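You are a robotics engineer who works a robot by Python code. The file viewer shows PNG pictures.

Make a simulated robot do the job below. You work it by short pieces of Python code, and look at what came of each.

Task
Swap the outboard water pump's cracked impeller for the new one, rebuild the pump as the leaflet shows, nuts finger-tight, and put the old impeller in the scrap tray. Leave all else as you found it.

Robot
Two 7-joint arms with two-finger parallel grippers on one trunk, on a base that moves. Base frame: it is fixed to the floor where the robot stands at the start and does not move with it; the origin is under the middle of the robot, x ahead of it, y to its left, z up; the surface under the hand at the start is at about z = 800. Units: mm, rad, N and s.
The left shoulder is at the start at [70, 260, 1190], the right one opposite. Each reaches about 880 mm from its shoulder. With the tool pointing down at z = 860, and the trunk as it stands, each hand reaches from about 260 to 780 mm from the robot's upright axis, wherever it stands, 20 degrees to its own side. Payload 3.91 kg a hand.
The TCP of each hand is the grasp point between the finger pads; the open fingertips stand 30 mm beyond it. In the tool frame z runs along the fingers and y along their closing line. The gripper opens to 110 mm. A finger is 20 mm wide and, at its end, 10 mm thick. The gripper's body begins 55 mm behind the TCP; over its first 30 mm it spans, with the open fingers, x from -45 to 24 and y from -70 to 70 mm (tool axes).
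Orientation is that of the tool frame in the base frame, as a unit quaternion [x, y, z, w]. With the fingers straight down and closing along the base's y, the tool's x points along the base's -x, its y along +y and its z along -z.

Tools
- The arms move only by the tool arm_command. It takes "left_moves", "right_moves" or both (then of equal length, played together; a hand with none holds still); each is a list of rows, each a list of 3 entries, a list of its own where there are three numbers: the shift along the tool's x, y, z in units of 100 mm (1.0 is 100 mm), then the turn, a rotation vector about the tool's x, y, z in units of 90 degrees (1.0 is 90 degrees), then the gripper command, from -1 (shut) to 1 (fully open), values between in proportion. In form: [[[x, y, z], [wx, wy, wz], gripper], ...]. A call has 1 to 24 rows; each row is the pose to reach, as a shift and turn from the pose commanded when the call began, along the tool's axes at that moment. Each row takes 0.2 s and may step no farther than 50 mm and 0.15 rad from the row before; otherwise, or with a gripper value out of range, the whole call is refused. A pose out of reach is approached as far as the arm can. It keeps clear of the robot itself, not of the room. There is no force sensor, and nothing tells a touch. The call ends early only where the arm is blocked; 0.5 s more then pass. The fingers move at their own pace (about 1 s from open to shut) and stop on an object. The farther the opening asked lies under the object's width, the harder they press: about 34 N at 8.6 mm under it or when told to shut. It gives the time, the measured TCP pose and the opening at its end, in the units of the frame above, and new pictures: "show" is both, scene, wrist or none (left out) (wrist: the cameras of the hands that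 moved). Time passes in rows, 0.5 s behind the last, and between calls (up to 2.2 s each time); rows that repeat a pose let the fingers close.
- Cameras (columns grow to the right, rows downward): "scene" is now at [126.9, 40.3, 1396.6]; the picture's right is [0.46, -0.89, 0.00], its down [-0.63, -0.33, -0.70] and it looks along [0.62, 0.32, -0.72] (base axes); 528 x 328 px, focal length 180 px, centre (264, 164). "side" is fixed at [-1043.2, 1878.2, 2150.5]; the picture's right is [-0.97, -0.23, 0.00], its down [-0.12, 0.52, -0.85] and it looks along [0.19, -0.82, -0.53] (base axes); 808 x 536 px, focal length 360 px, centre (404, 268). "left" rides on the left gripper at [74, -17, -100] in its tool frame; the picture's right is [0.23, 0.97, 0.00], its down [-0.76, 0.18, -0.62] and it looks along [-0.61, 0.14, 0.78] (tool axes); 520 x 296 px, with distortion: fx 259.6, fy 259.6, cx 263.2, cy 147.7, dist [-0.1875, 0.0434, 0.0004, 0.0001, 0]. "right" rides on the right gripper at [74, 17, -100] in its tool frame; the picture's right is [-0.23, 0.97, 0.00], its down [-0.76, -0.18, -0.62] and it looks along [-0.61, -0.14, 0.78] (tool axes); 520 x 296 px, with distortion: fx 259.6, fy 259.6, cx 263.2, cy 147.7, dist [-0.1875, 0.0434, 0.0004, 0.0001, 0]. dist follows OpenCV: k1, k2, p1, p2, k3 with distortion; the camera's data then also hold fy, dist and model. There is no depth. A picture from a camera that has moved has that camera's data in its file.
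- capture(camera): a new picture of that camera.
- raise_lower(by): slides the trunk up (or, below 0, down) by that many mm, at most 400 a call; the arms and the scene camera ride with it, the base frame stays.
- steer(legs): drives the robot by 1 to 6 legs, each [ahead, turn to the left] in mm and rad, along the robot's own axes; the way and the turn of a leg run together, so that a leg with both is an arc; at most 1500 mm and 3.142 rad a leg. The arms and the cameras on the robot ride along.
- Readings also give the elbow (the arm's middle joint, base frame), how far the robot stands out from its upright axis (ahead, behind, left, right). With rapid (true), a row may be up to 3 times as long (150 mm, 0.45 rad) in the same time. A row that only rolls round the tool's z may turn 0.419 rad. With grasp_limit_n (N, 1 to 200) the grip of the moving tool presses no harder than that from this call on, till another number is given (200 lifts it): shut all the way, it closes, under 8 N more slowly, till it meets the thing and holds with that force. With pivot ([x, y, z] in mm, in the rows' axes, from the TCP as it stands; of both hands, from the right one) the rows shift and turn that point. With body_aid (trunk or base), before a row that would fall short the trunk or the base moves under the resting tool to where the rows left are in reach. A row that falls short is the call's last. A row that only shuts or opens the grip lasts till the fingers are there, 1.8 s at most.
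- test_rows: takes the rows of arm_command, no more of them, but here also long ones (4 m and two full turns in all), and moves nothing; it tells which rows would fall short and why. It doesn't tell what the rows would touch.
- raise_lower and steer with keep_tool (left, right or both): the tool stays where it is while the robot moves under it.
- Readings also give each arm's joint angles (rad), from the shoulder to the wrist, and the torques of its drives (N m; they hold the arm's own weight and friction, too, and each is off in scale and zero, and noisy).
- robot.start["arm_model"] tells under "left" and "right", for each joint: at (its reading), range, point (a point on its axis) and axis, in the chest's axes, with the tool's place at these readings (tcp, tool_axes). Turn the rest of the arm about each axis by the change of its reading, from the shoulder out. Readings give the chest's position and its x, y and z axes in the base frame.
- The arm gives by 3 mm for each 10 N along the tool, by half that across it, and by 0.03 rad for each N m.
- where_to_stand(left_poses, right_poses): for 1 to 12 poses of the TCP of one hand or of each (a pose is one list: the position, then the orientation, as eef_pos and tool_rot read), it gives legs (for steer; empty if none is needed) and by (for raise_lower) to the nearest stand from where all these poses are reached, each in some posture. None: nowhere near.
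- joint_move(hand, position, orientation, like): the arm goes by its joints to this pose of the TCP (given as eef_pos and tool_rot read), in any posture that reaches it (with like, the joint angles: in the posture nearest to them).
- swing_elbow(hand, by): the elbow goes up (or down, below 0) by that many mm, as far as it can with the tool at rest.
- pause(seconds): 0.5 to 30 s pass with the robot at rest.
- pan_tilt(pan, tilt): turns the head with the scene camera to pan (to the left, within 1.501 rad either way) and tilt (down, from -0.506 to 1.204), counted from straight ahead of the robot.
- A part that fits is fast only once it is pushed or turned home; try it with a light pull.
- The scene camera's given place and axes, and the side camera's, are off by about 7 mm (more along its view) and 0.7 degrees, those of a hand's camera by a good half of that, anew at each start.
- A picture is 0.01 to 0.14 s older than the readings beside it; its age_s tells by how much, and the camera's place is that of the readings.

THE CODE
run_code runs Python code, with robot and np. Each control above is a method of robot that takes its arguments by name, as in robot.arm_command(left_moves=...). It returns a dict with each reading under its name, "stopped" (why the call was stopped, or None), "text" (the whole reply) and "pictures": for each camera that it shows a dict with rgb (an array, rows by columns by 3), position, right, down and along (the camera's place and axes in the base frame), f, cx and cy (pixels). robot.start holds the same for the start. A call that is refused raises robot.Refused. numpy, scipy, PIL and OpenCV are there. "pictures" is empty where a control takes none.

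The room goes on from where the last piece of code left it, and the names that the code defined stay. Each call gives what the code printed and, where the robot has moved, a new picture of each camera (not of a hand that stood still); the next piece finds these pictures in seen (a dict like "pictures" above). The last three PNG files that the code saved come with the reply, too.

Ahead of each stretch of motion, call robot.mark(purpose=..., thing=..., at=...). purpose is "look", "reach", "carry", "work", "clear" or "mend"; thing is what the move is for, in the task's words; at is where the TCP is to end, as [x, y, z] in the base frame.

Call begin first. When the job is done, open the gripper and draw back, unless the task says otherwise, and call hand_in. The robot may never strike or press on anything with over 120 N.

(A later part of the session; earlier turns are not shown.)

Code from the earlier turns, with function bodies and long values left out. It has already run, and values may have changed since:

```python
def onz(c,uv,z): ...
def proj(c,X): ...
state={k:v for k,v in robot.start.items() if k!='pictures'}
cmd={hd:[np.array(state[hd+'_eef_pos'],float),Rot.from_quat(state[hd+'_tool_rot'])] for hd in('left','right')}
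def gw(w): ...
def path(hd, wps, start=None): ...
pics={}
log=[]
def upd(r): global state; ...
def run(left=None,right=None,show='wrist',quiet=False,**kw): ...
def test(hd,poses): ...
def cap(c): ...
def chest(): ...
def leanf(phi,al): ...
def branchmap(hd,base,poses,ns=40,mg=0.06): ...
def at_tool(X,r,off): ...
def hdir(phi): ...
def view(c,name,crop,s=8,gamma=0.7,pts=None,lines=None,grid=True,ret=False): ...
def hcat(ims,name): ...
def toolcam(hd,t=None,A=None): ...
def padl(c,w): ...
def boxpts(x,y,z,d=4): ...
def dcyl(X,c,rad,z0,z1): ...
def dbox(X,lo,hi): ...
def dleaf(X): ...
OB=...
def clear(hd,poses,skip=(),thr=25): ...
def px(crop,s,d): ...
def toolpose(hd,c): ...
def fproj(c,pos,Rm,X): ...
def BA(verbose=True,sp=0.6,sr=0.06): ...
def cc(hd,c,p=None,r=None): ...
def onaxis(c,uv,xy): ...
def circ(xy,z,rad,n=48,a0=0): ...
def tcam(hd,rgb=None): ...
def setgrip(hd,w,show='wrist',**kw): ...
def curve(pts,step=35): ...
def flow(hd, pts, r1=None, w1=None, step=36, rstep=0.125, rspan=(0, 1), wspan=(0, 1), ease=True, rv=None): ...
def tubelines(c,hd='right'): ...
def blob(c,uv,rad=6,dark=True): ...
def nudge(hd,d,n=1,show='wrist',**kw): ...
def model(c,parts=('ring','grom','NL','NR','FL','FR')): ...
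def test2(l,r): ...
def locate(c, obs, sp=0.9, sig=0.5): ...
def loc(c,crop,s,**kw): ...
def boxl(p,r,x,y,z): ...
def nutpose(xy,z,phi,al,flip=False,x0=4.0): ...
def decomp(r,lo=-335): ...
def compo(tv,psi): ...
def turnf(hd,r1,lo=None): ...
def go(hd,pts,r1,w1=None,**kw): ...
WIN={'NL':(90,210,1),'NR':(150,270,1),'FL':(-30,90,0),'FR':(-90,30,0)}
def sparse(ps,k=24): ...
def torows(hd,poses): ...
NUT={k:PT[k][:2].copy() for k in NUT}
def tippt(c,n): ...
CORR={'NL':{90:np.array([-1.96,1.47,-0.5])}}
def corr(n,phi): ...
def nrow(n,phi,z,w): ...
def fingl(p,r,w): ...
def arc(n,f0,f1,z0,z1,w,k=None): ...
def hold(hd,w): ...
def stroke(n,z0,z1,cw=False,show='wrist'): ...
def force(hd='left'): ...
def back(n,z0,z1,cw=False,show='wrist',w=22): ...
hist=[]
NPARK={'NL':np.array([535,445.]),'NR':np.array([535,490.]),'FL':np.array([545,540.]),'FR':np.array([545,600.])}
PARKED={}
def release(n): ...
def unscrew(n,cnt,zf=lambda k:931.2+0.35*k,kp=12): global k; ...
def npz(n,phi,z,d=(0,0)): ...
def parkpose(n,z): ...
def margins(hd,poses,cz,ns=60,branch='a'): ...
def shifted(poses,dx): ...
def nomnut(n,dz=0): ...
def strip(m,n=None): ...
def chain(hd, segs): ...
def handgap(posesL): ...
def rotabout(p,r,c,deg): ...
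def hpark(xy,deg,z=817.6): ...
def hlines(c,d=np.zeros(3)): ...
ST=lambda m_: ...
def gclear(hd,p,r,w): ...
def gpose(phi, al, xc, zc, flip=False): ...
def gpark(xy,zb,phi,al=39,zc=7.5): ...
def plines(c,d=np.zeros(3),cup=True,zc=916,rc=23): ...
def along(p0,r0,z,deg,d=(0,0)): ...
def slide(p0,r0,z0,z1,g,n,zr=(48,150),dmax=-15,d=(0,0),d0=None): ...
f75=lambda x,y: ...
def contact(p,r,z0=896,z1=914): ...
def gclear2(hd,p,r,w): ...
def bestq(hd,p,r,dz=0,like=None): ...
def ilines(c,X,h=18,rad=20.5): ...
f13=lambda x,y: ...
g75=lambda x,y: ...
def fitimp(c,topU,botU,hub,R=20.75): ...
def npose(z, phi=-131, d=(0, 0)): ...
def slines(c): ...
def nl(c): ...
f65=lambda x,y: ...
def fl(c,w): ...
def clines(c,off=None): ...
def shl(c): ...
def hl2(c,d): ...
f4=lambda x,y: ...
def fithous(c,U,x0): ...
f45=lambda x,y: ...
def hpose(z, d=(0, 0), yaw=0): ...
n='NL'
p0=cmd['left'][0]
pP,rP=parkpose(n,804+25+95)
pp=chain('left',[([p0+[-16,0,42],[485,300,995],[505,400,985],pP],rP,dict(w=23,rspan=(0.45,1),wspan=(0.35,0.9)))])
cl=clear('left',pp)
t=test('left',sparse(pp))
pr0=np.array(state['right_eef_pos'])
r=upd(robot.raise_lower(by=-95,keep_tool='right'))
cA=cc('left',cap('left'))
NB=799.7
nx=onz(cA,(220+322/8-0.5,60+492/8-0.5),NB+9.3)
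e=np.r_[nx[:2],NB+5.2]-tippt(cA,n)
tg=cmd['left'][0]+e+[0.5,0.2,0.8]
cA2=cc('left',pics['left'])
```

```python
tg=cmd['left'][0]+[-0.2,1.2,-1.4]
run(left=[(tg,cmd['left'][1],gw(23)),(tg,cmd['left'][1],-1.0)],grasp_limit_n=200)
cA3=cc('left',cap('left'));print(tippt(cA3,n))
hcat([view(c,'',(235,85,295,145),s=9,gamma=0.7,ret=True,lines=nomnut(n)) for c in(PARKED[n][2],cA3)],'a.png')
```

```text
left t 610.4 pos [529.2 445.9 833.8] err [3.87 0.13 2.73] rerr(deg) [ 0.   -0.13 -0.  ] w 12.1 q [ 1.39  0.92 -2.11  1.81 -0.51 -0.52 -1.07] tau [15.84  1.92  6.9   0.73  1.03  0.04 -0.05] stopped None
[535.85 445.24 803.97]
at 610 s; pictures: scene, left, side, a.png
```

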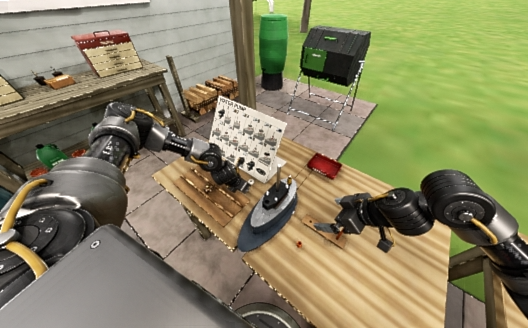

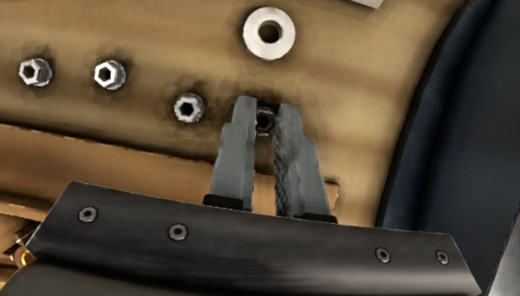

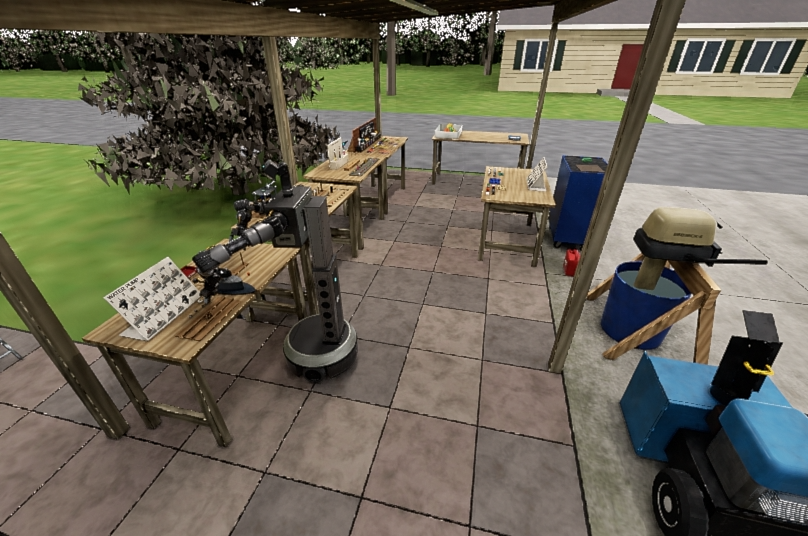

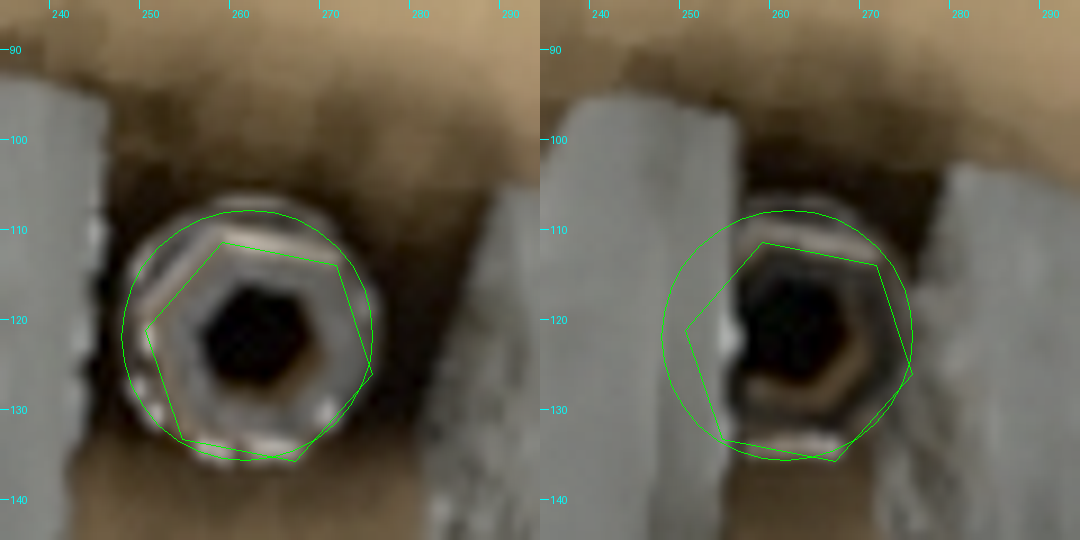

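```python
OB.pop('pNL',None)
def nutcl(pp,n,thr=22): return clear('left',[(p,r,gw(12)) for p,r,g in pp],skip=('s'+n,),thr=thr)
pS,rS=npz(n,WIN[n][1],951)
p0=cmd['left'][0]
pp=chain('left',[([p0+[-4,0,70],[492,385,995],pS+[-4,14,14],pS+[-1.5,0,-1]],rS,dict(rspan=(0.25,0.95)))])
cl=nutcl(pp[1:],n);t=test('left',sparse(pp));print(len(pp),t,cl)
assert 'every row' in t and min([v[0] for v in cl.values()]+[99])>5
robot.mark(purpose='carry',thing='nut',at=[float(v) for v in npz(n,WIN[n][1],936)[0]])
run(left=pp)
cA4=cc('left',pics['left']);print(tippt(cA4,n),NUT[n])
def stl(c,n): return [proj(c,circ(NUT[m_],939.4,3.1)) for m_ in NUT]+[proj(c,circ(NUT[m_],926.1,4.5)) for m_ in NUT]
view(cA4,'a.png',(215,50,335,170),s=8,gamma=0.6,lines=nomnut(n)+stl(cA4,n))
cR=cc('right',cap('right'));view(cR,'b.png',(295,105,345,160),s=16,gamma=0.7,lines=stl(cR,n))
```

```text
9 every row is in reach {('body', 'shaft'): (16.6, 5), ('fing', 'shaft'): (15.3, 7), ('fing', 'sNR'): (21.6, 7)}
left t 612.7 pos [505.7 297.3 983. ] err [4.12 2.17 3.63] rerr(deg) [ 0.15  0.33 -0.09] w 12.1 q [ 1.84  0.31 -2.2   2.23 -1.26 -0.48  0.67] tau [17.88 -0.7   5.82 -0.2  -0.31 -0.11 -0.11] stopped None
[511.78 301.24 953.21] [510.18 299.23]
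at 613 s; pictures: scene, left, side, a.png, b.png
```

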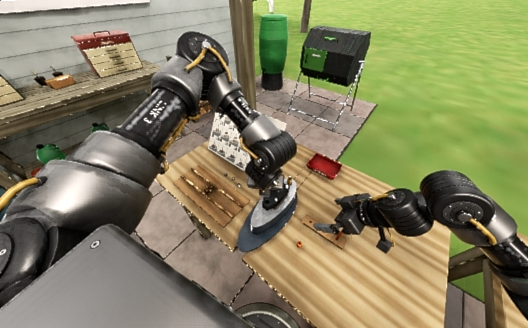

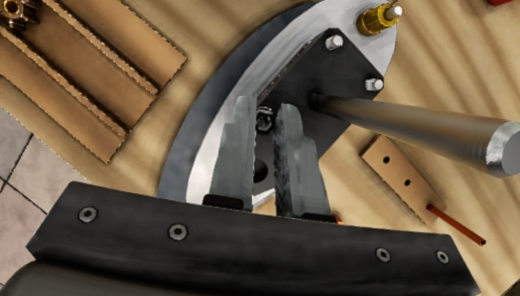

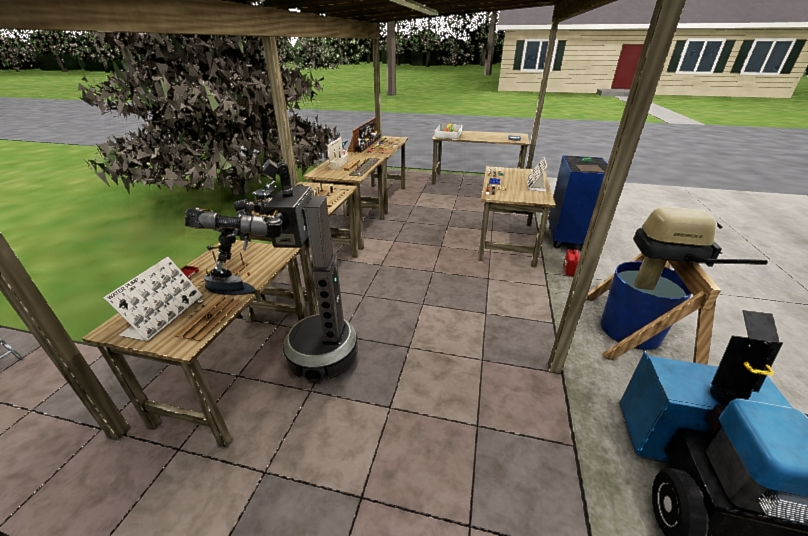

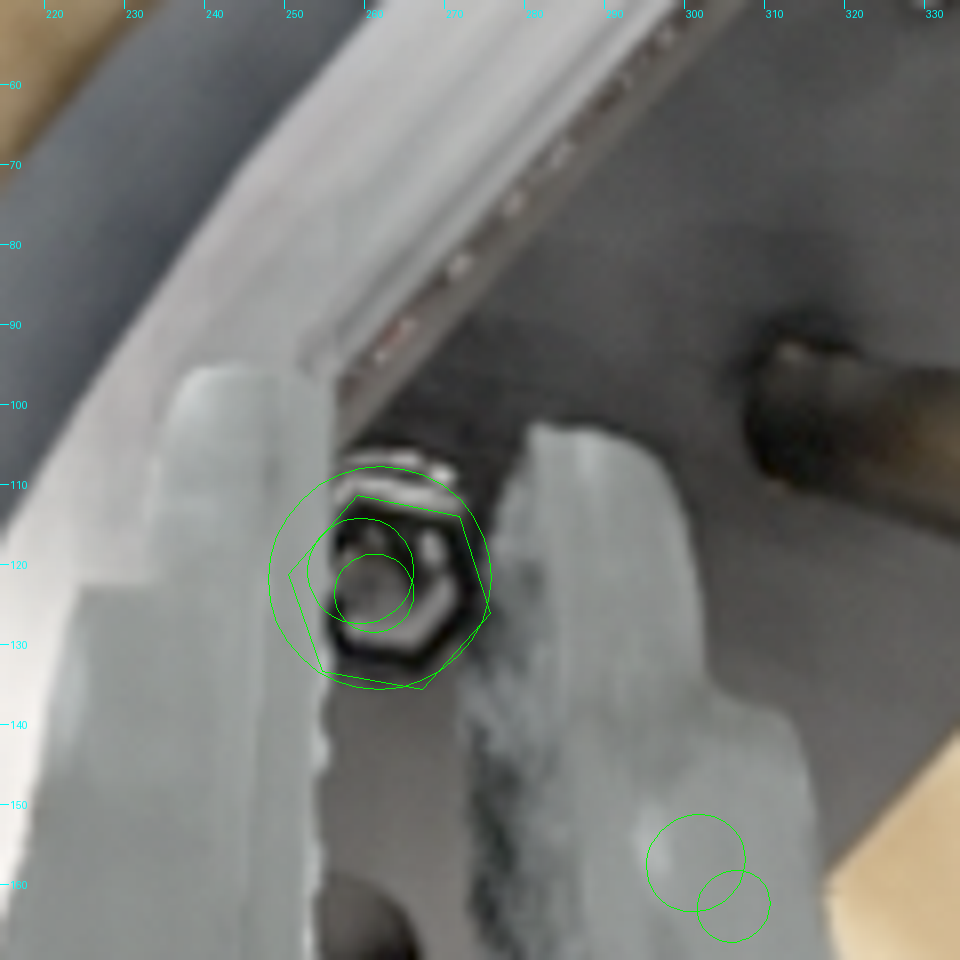

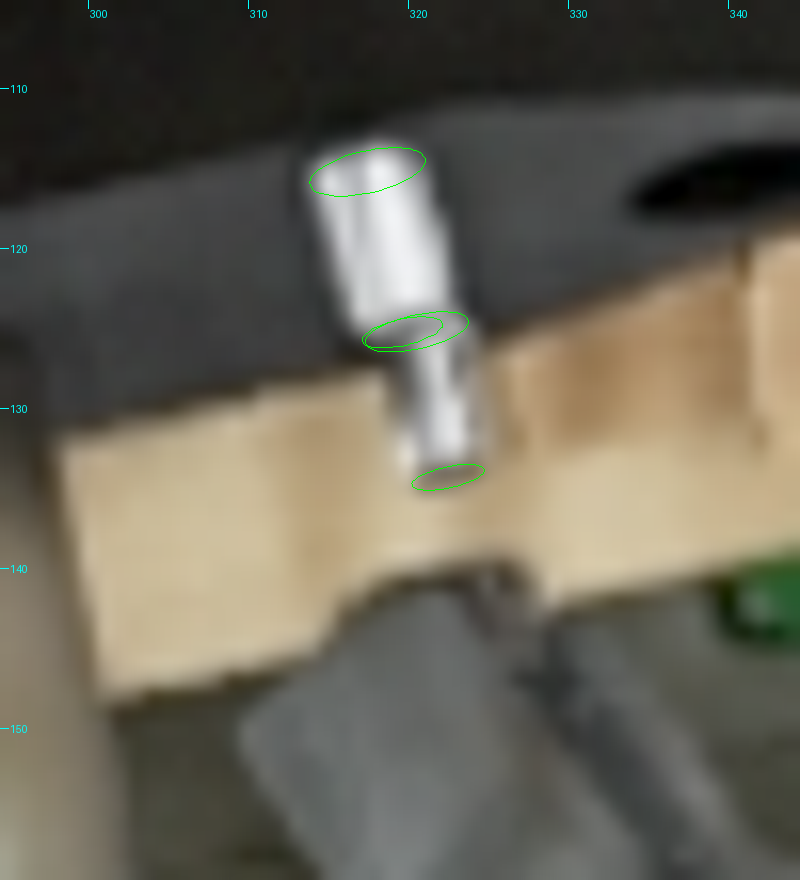

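```python
cmd['left']=[cmd['left'][0]+[3.0,1.3,3.0],cmd['left'][1]]
tg=cmd['left'][0]+[-2.0,-2.1,-6.0]
run(left=path('left',[dict(p=tg,n=2)]))
cA5=cc('left',pics['left']);print(tippt(cA5,n),NUT[n],cmd['left'][0]-npz(n,210,947)[0])
view(cA5,'a.png',(240,35,380,145),s=7.5,gamma=0.6,lines=stl(cA5,n))
cR=cc('right',cap('right'));view(cR,'b.png',(295,105,345,160),s=16,gamma=0.7,lines=stl(cR,n)+[proj(cR,circ(NUT[n],tippt(cA5,n)[2]-5,8.3))])
```

```text
left t 613.4 pos [503.8 295.2 975.3] err [ 1.22  0.87 -1.07] rerr(deg) [ 0.1   0.2  -0.23] w 12.1 q [ 1.82  0.3  -2.21  2.23 -1.26 -0.5   0.68] tau [18.08 -1.1   5.81 -0.15 -0.47 -0.13 -0.07] stopped None
[510.33 298.94 946.05] [510.18 299.23] [-0.5 -0.8  0. ]
at 613 s; pictures: scene, left, side, a.png, b.png
```

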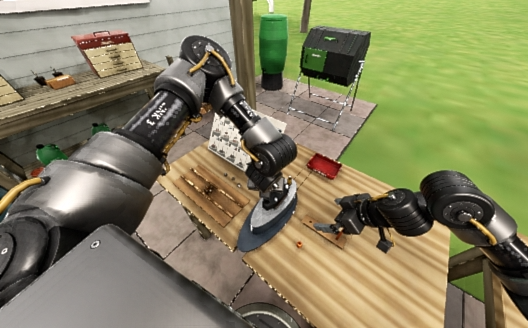

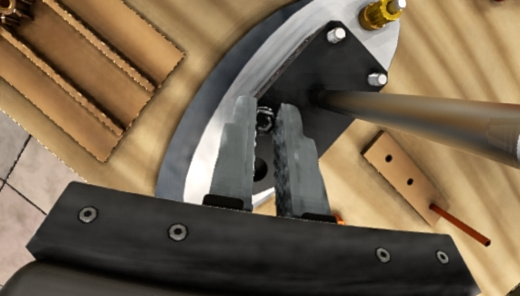

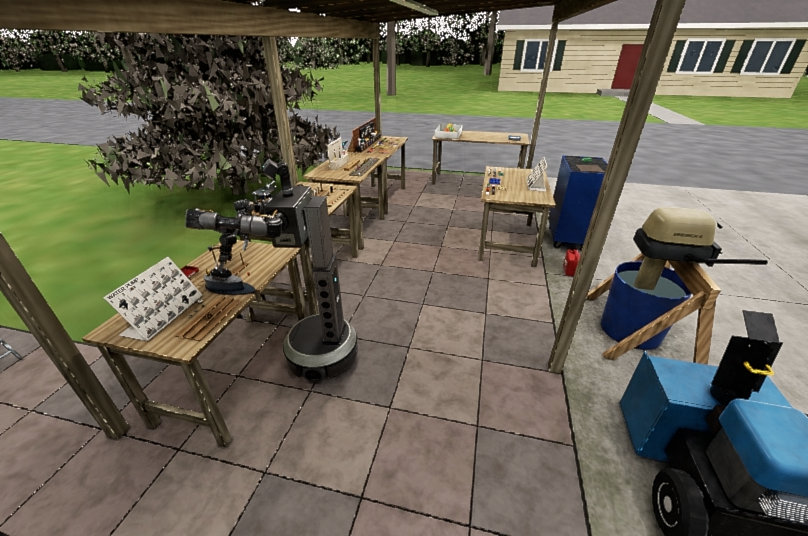

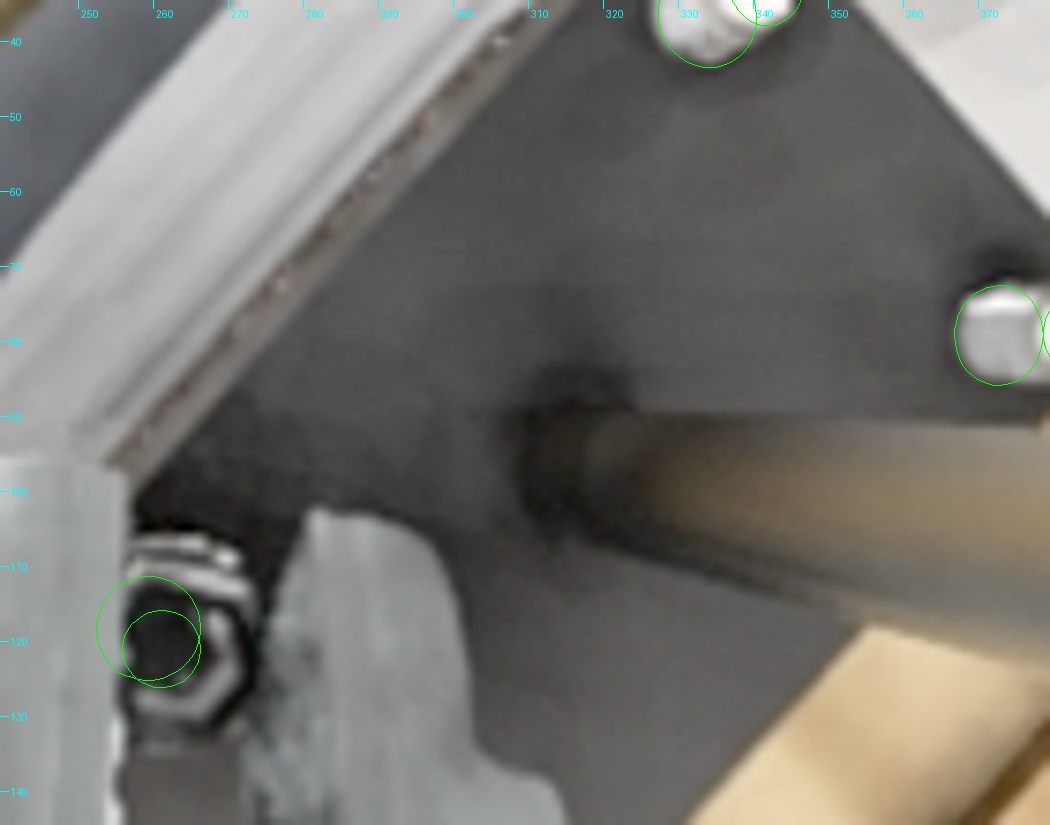

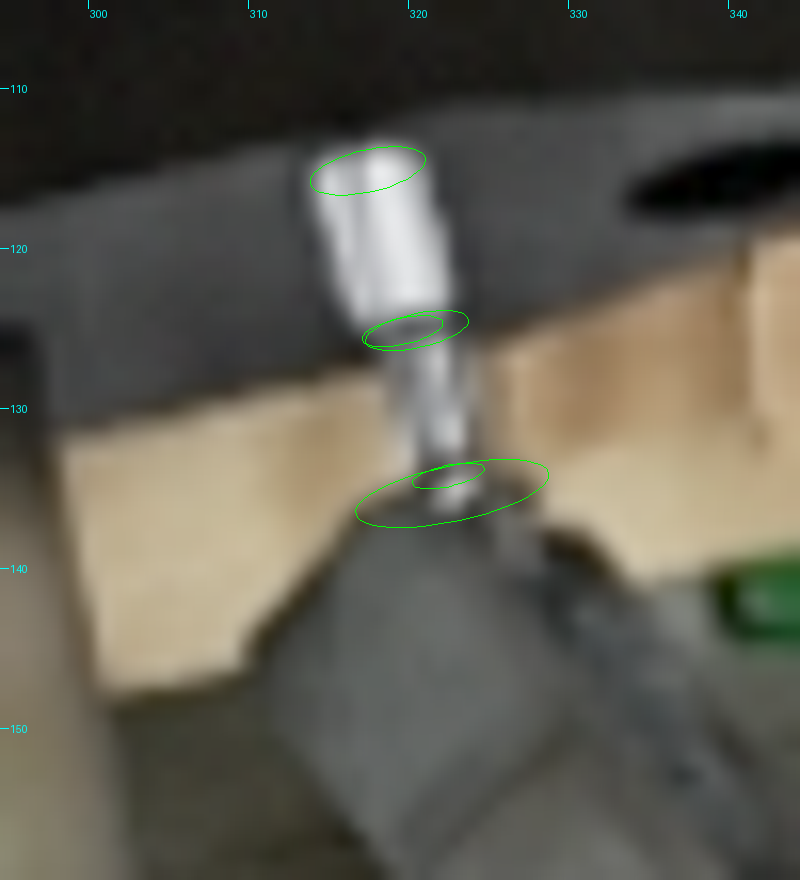

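```python
CORR['NL']={90:np.array([-0.7,0.8,-0.3]),210:np.array([-0.8,-0.8,0.3])}
run(left=[nrow(n,210,z,0) for z in(945,943,941,939,937,935.3)])
cA6=cc('left',pics['left']);print(tippt(cA6,n))
cR=cc('right',cap('right'))
hcat([view(cA6,'',(235,85,295,145),s=9,gamma=0.6,ret=True,lines=nomnut(n)),view(cR,'',(300,108,345,153),s=12,gamma=0.7,ret=True,lines=[proj(cR,circ(NUT[n],931.1,8.3))])],'a.png')
```

```text
left t 615.0 pos [501.8 295.5 965. ] err [-0.48  1.17  0.03] rerr(deg) [-0.01  0.05 -0.16] w 12.1 q [ 1.79  0.29 -2.22  2.22 -1.26 -0.52  0.67] tau [16.88 -0.61  5.34 -0.4  -0.02  0.23 -0.13] stopped None
[508.44 298.66 935.76]
at 615 s; pictures: scene, left, side, a.png
```

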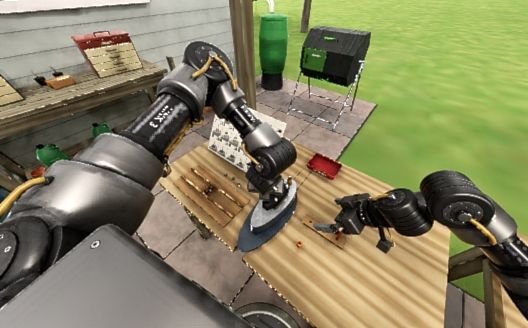

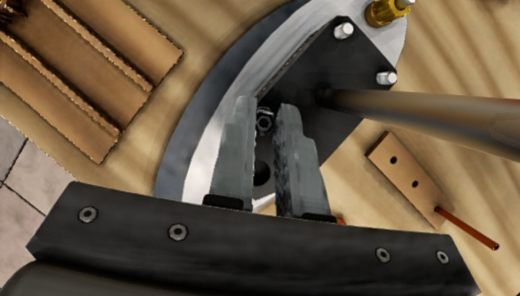

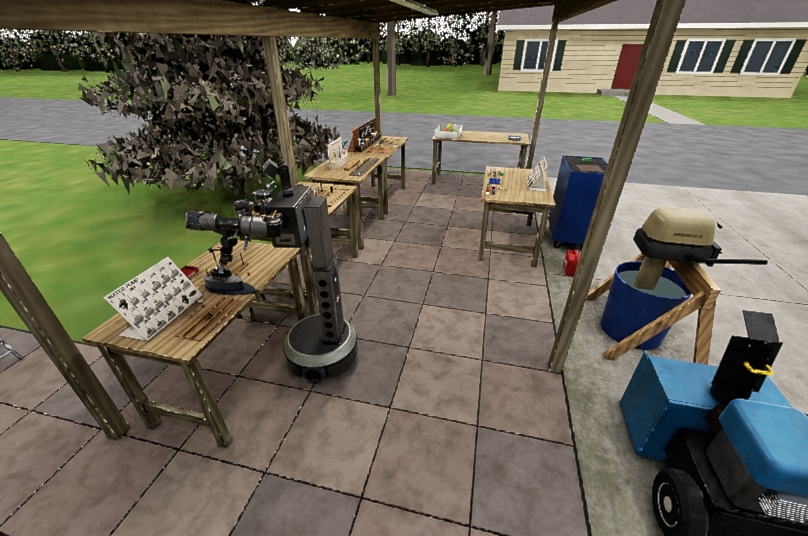

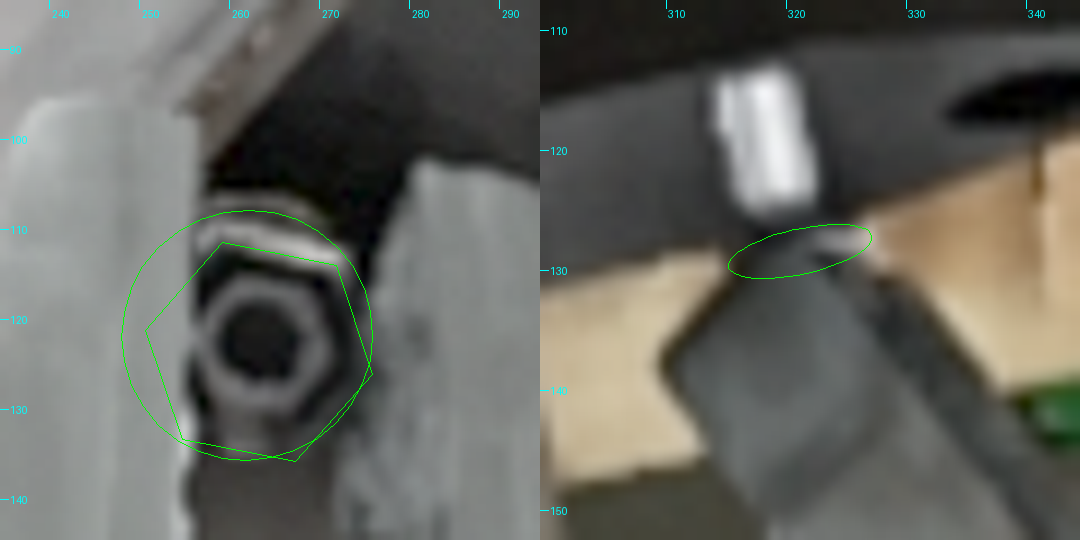

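```python
CORR['NL']={90:np.array([-0.4,0.8,-0.3]),210:np.array([-0.2,-0.6,0.3])}
robot.mark(purpose='work',thing='nut',at=[float(v) for v in npz(n,WIN[n][0],931.3)[0]])
SL=[]
def rep2(n,tag,zc):
    c=cc('left',pics['left']);tp=tippt(c,n);re=np.degrees((c['tr']*cmd['left'][1].inv()).as_rotvec()[2]);tq=np.array(state['left_joint torques'])
    print(tag,'z',round(tp[2],1),'dz',round(tp[2]-zc,1),'xy',(tp[:2]-NUT[n]).round(1),'w',state['left_grip_width'],'lag',round(re,2),tq,state['stopped']);SL.append(c);return tp[2]-zc
def cw(n,z0,z1,f0=None,f1=None,close=True):
    a,b,_=WIN[n];f0=b if f0 is None else f0;f1=a if f1 is None else f1
    run(left=(hold('left',0) if close else [])+arc(n,f0,f1,z0,z1,0),quiet=True);return rep2(n,'cw',z1)
def ret(n,z0,z1,f0=None):
    a,b,_=WIN[n];f0=a if f0 is None else f0
    run(left=hold('left',22)+arc(n,f0,b,z0,z1,22),quiet=True);hist.append((cc('left',pics['left']),cc('right',cap('right'))))
cw(n,935.0,934.3,close=False)
ret(n,935.0,935.6)
cw(n,935.2,934.4)
run(left=[nrow(n,WIN[n][0],935.2+3.3,0)]*2,quiet=True);rep2(n,'pull',938.5)
hcat([view(c,'',(235,85,295,145),s=4.5,gamma=0.6,ret=True,lines=nomnut(n)) for c in(SL[0],hist[-1][0],SL[1],SL[2])],'a.png')
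```

```text
cw z 936.5 dz 2.2 xy [-0.2  0.8] w 12.1 lag -0.03 [15.74 -1.99  5.18 -0.41 -0.19  0.6  -0.01] None
cw z 934.6 dz 0.2 xy [-0.1 -0. ] w 12.3 lag -0.11 [16.03 -2.01  6.12 -0.02  0.31  0.8  -0.1 ] None
pull z 934.6 dz -3.9 xy [-0. -0.] w 12.3 lag -0.18 [20.   -0.39  8.74 -0.45  0.82  0.92 -0.02] None
at 626 s; pictures: scene, left, side, a.png
```

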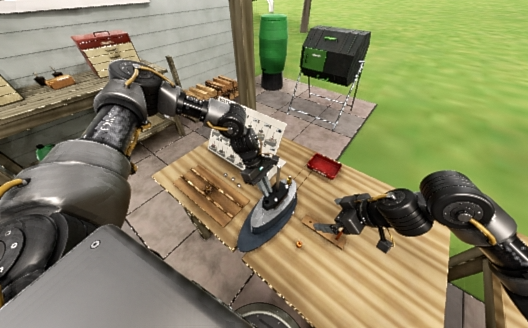

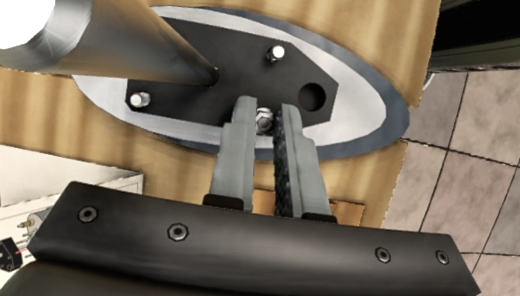

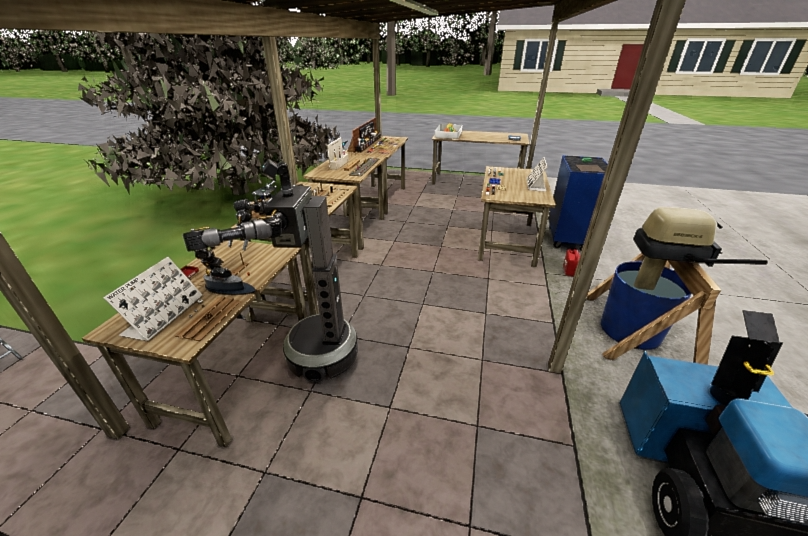

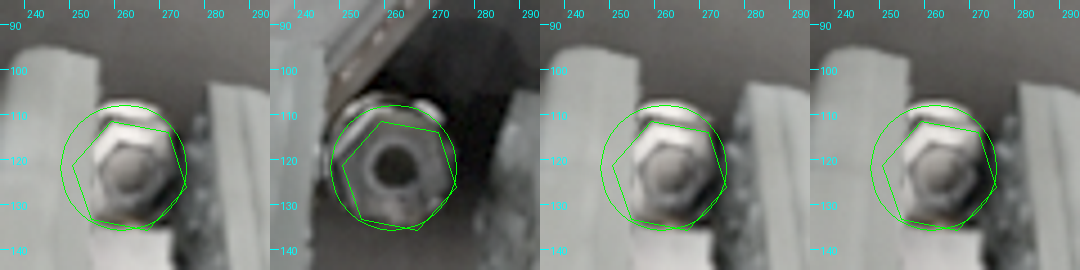

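```python
def zk(k): return 936.1-0.41*k    # tip height after k strokes
def lagof(): return np.degrees((SL[-1]['tr']*cmd['left'][1].inv()).as_rotvec()[2])
def screw(n,k0,k1,zprev):
    for k in range(k0,k1+1):
        ret(n,zprev,zk(k-1))
        if state['stopped']: return 'stopped',k
        print(k,end=' ');dz=cw(n,zk(k-1),zk(k)-0.3);zprev=zk(k)
        if state['stopped'] or not 11.5<state['left_grip_width']<12.9 or abs(lagof())>0.9 or abs(dz)>3: return 'check',k
    return 'ok',k
print(screw(n,3,10,937))
hcat([view(h_[0],'',(240,95,290,145),s=2.6,gamma=0.6,ret=True,grid=False) for h_ in hist[-8:]],'a.png')
hcat([view(h_[1],'',(308,112,336,145),s=4.7,gamma=0.7,ret=True,grid=False) for h_ in hist[-8:]],'b.png')
```

```text
3 cw z 935.6 dz 1.0 xy [-0.7 -0.8] w 12.1 lag -0.28 [16.4  -2.07  6.21 -1.42  0.41 -0.07 -0.13] None
4 cw z 935.8 dz 1.6 xy [-1.5  0.5] w 11.8 lag -0.08 [17.12 -1.9   6.08 -1.77  0.4  -0.04 -0.11] None
5 cw z 933.9 dz 0.2 xy [-0.3  0.3] w 12.1 lag 0.03 [18.   -0.62  6.26  0.1   0.09  0.73 -0.12] None
6 cw z 933.9 dz 0.6 xy [ 0.2 -0.1] w 12.2 lag -0.06 [16.51 -1.99  6.43 -0.53  0.05  0.59 -0.15] None
7 cw z 934.1 dz 1.2 xy [-0.8  0.2] w 12.1 lag -0.08 [17.17 -1.36  6.56 -1.08  0.42  0.2  -0.12] None
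8 cw z 933.8 dz 1.3 xy [-0.7  0.9] w 12.0 lag -0.18 [17.83 -2.32  6.96 -0.92  0.78  0.28 -0.09] None
9 cw z 932.3 dz 0.2 xy [ 0.1 -0.3] w 12.2 lag -0.17 [17.56 -0.17  6.37 -1.93 -0.22  0.1  -0.1 ] None
10 cw z 932.0 dz 0.3 xy [-0.3  0.5] w 12.2 lag -0.12 [18.02 -1.99  7.1  -1.08  0.72  0.31 -0.09] None
('ok', 10)
at 687 s; pictures: scene, side, a.png, b.png
```

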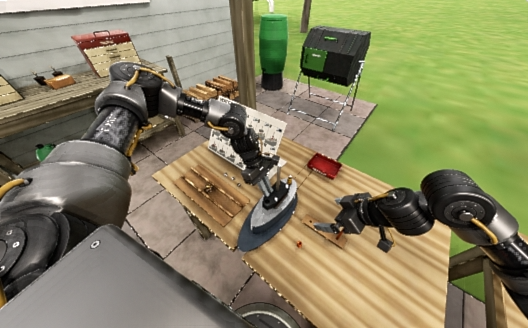

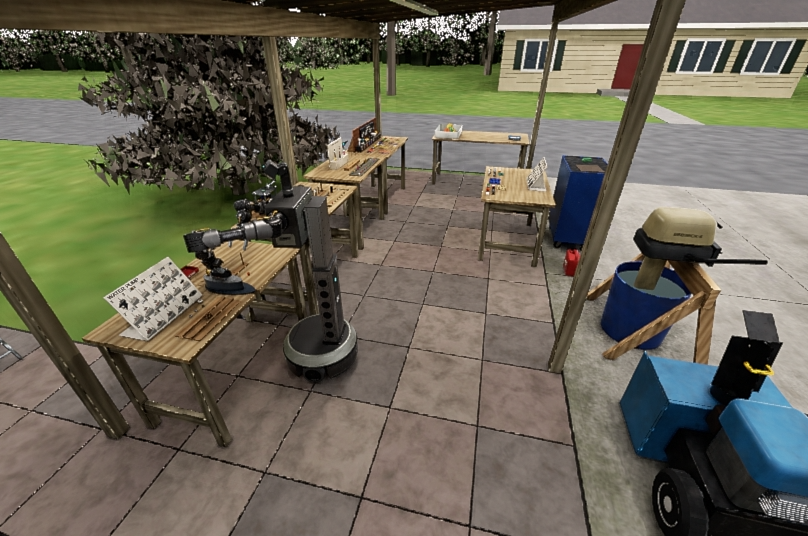

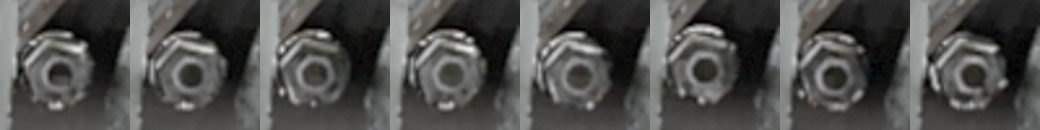

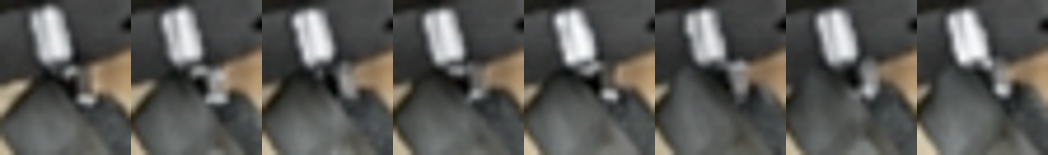

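```python
def tight(): return state['left_grip_width']>12.75 or lagof()>0.45
def fine(n,k,step,zprev):
    a,b,_=WIN[n];z0=max(zk(k-1),931.2);z1=max(zk(k),931.2)-0.3
    ret(n,zprev,z0)
    F=np.arange(b,a-1,-step)
    for i in range(len(F)-1):
        print(k,F[i+1],end=' ');cw(n,z0+(z1-z0)*i/(len(F)-1),z0+(z1-z0)*(i+1)/(len(F)-1),F[i],F[i+1],close=(i==0))
        if state['stopped'] or tight(): return 'tight?',k,F[i+1]
    return None
r_=fine(n,11,60,zk(10)) or fine(n,12,30,zk(11)) or fine(n,13,30,zk(12));print(r_)
hcat([view(c,'',(240,95,290,145),s=4,gamma=0.6,ret=True,grid=False) for c in SL[-5:]],'a.png')
```

```text
11 150 cw z 931.2 dz -0.4 xy [-0.  -0.8] w 12.4 lag 0.15 [16.86 -1.27  7.54 -0.96  0.76 -0.33 -0.12] None
11 90 cw z 930.2 dz -1.1 xy [-0.4 -0.4] w 12.4 lag -0.25 [18.1  -0.83  6.55 -0.9   0.07  0.02  0.  ] None
12 180 cw z 932.5 dz 1.1 xy [-0.7  0.2] w 12.0 lag 0.13 [15.76 -2.18  5.85  0.97  0.92  0.26 -0.09] None
12 150 cw z 931.8 dz 0.5 xy [-0.9 -0.8] w 12.0 lag -0.24 [14.59 -2.24  6.34  0.85  1.08  0.47 -0.16] None
12 120 cw z 932.2 dz 1.1 xy [ 0.3 -0.3] w 12.0 lag -0.11 [15.42 -0.62  6.13 -0.28  0.17  0.21 -0.12] None
12 90 cw z 931.3 dz 0.4 xy [-0.4 -0.1] w 12.0 lag 0.08 [18.69 -1.37  6.47 -0.33  0.03  0.43 -0.18] None
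13 180 cw z 930.6 dz -0.5 xy [-0.2 -0.5] w 12.2 lag 0.6 [16.94 -2.26  7.33  0.82  1.13 -0.11 -0.38] None
('tight?', 13, np.int64(180))
at 710 s; pictures: scene, left, side, a.png
```

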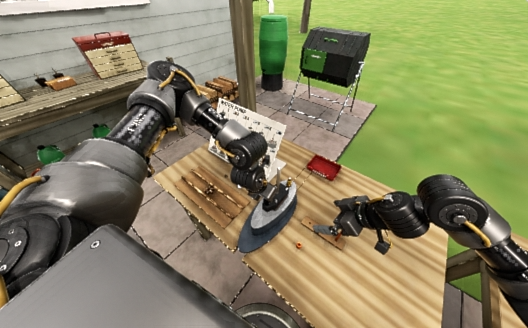

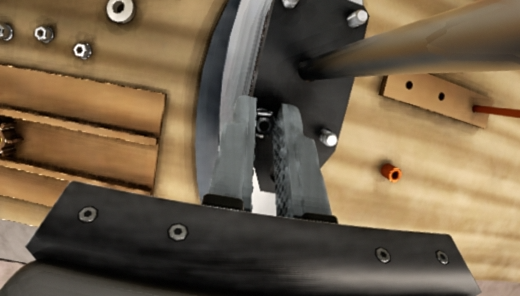

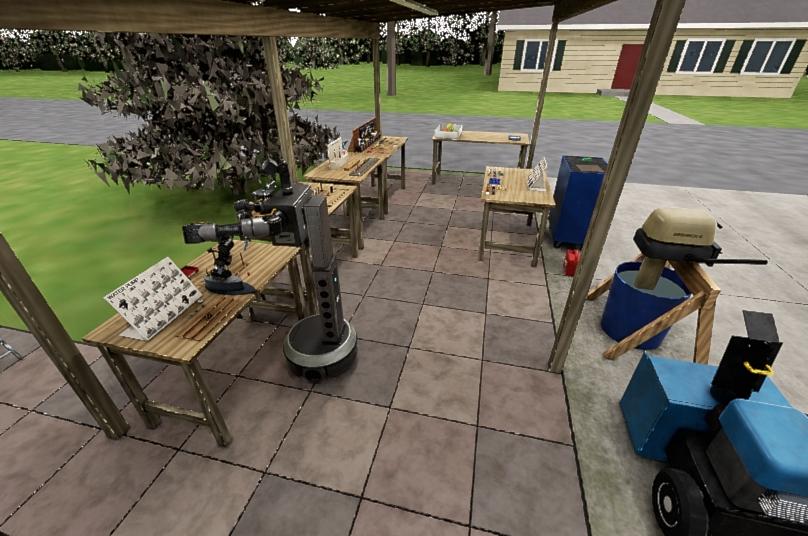

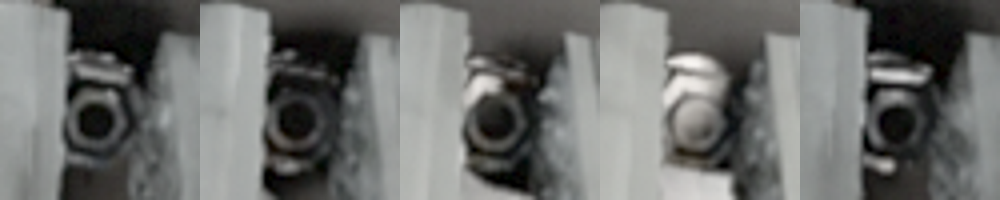

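```python
cw(n,930.9,930.9,180,175,close=False)
hcat([view(c,'',(240,95,290,145),s=10,gamma=0.6,ret=True,grid=False,lines=nomnut(n)) for c in SL[-2:]],'a.png')
```

```text
cw z 930.9 dz -0.0 xy [-0.7  0.1] w 12.9 lag 0.23 [16.73 -1.41  6.42  1.04  0.2   0.15 -0.31] None
at 710 s; pictures: scene, left, side, a.png
```

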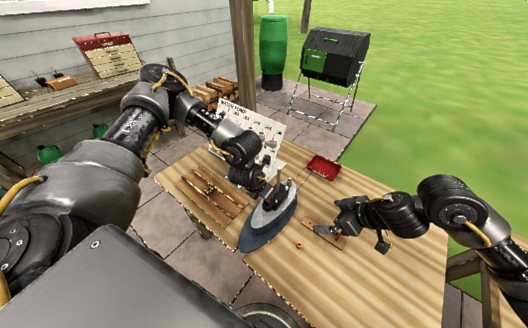

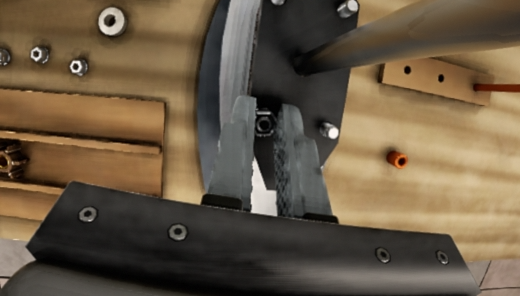

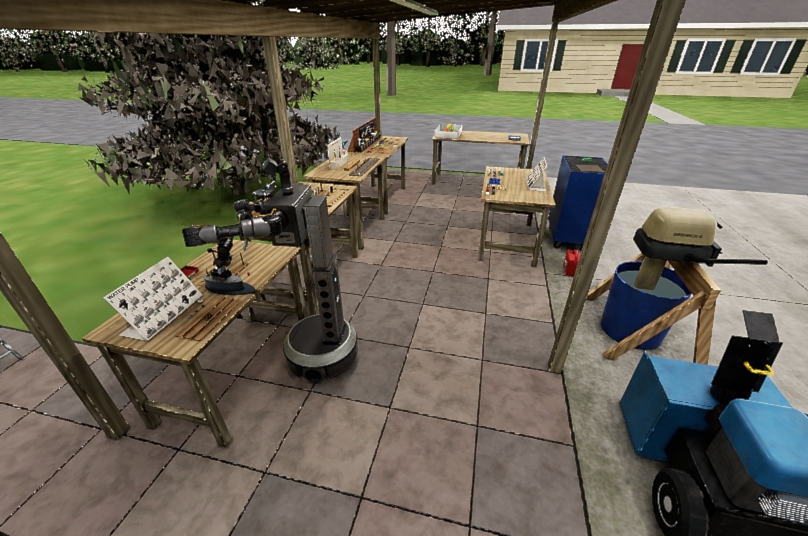

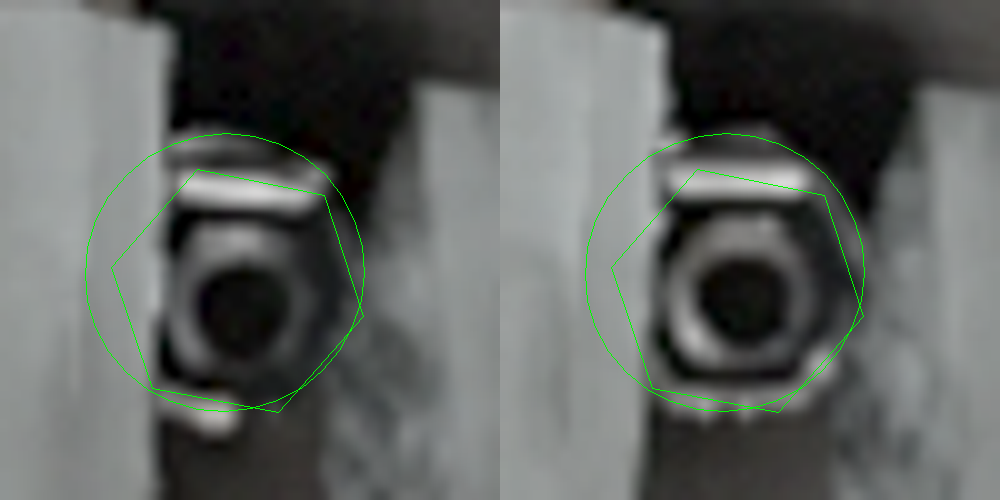

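```python
def letgo(n):
    robot.mark(purpose='clear',thing='nut',at=[float(v) for v in cmd['left'][0]+[0,0,25]])
    setgrip('left',23,quiet=True);TIGHT[n]=cc('left',cap('left'))
    OB['n'+n]=(lambda s:(lambda X:dcyl(X,s,8.7,926,936)))(np.array(NUT[n][:2]))
TIGHT={};letgo('NL')
n='NR';p0=cmd['left'][0];pP,rP=parkpose(n,804.9+16)
pp=chain('left',[([p0+[-6,2,40],[503,400,985],pP+[0,-10,60],pP],rP,dict())])
cl=clear('left',pp);t=test('left',sparse(pp));print(len(pp),t,cl)
assert 'every row' in t and min(v[0] for v in cl.values())>2
robot.mark(purpose='reach',thing='nut',at=[float(v) for v in parkpose(n,804.9)[0]])
run(left=pp)
cA=cc('left',pics['left']);print(tippt(cA,n))
view(cA,'a.png',(230,85,300,155),s=12,gamma=0.7,lines=[proj(cA,circ(NPARK[n],800.5,8.3)),proj(cA,circ(NPARK[n],808.8,7,6,30))])
cR=cc('right',cap('right'));view(cR,'b.png',(295,105,345,150),s=16,gamma=0.7,lines=model(cR,('NL',))[1:])
```

```text
10 every row is in reach {('fing', 'shaft'): (20.2, 0), ('fing', 'hous'): (19.8, 0), ('fing', 'sNL'): (11.0, 0), ('fing', 'sNR'): (17.4, 0), ('fing', 'nNL'): (10.7, 0), ('fing', 'table'): (19.9, 9), ('fing', 'pNR'): (10.5, 9), ('fing', 'pFL'): (24.1, 9)}
left t 713.6 pos [527.1 489.6 849.5] err [ 0.31 -0.4  -0.77] rerr(deg) [-0.22  0.12 -0.05] w 23.1 q [ 1.4   0.99 -2.11  1.75 -0.48 -0.41 -1.16] tau [15.63  1.88  6.91  0.78  1.16  0.06 -0.13] stopped None
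[533.68 489.18 819.73]
at 714 s; pictures: scene, left, side, a.png, b.png
```

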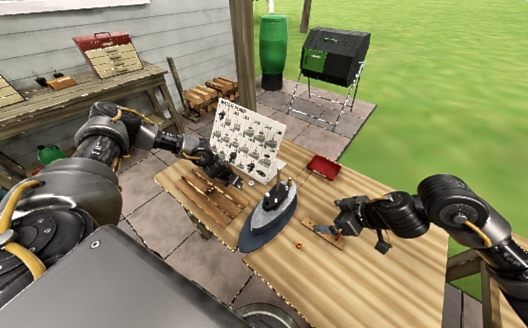

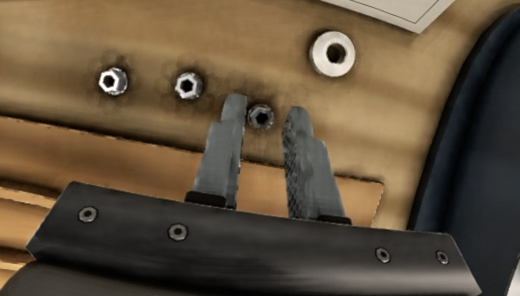

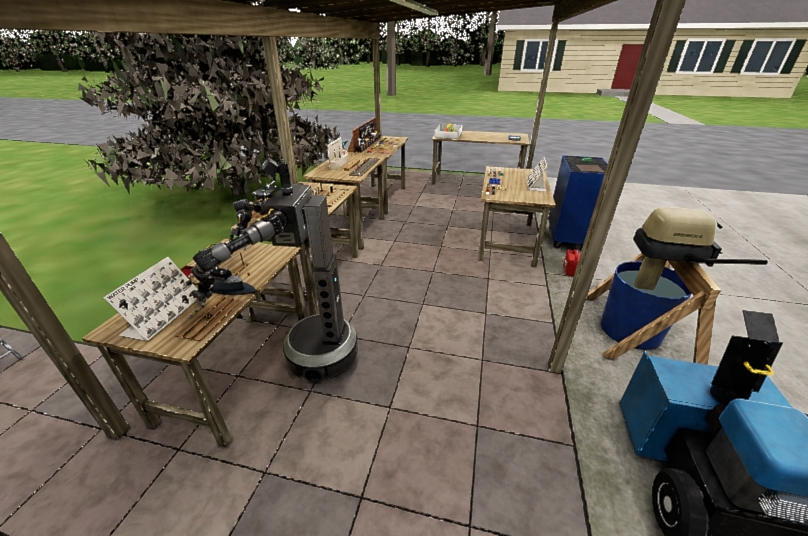

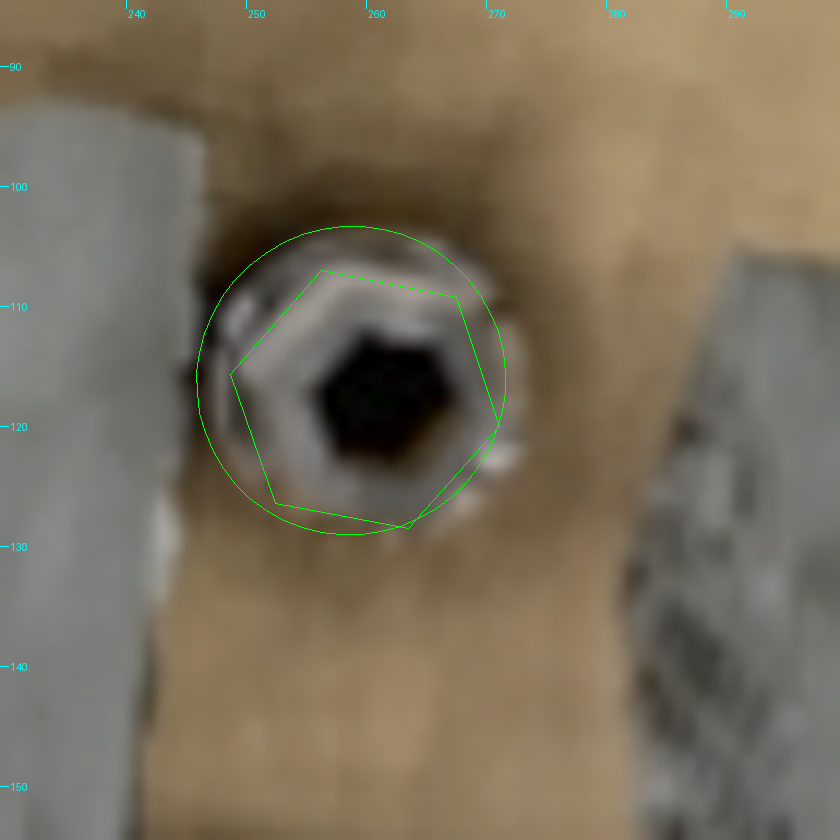

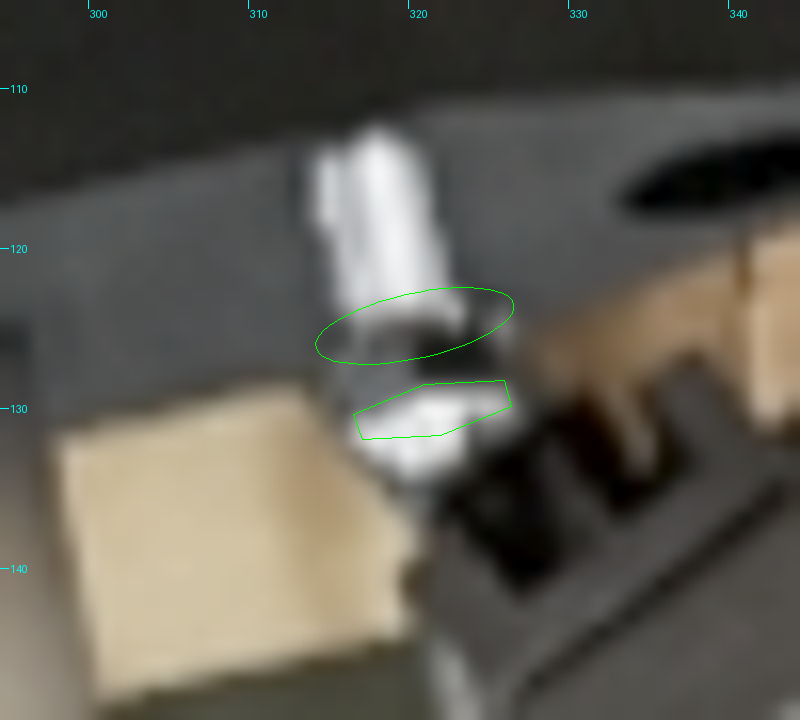

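```python
nx=onz(cA,(230+381/12-0.5,85+407/12-0.5),NB+9.3);print(nx)
e=np.r_[nx[:2],NB+5.0]-tippt(cA,n);print(e)
tg=cmd['left'][0]+e*[0.8,0.8,1]
run(left=path('left',[dict(p=tg,n=2)]))
cA2=cc('left',pics['left']);print(tippt(cA2,n))
hcat([view(c,'',(235,85,295,145),s=9,gamma=0.7,ret=True,lines=nomnut(n)) for c in(PARKED[n][2],cA2)],'a.png')
```

```text
[534.85 489.19 809.  ]
[  1.17   0.01 -15.03]
left t 714.4 pos [528.3 489.  836.6] err [ 0.57 -1.01  1.35] rerr(deg) [-0.22  0.12 -0.05] w 23.1 q [ 1.37  0.97 -2.11  1.71 -0.45 -0.4  -1.18] tau [15.48  1.67  6.81  0.38  1.1   0.05 -0.11] stopped None
[535.81 489.18 806.63]
at 714 s; pictures: scene, left, side, a.png
```

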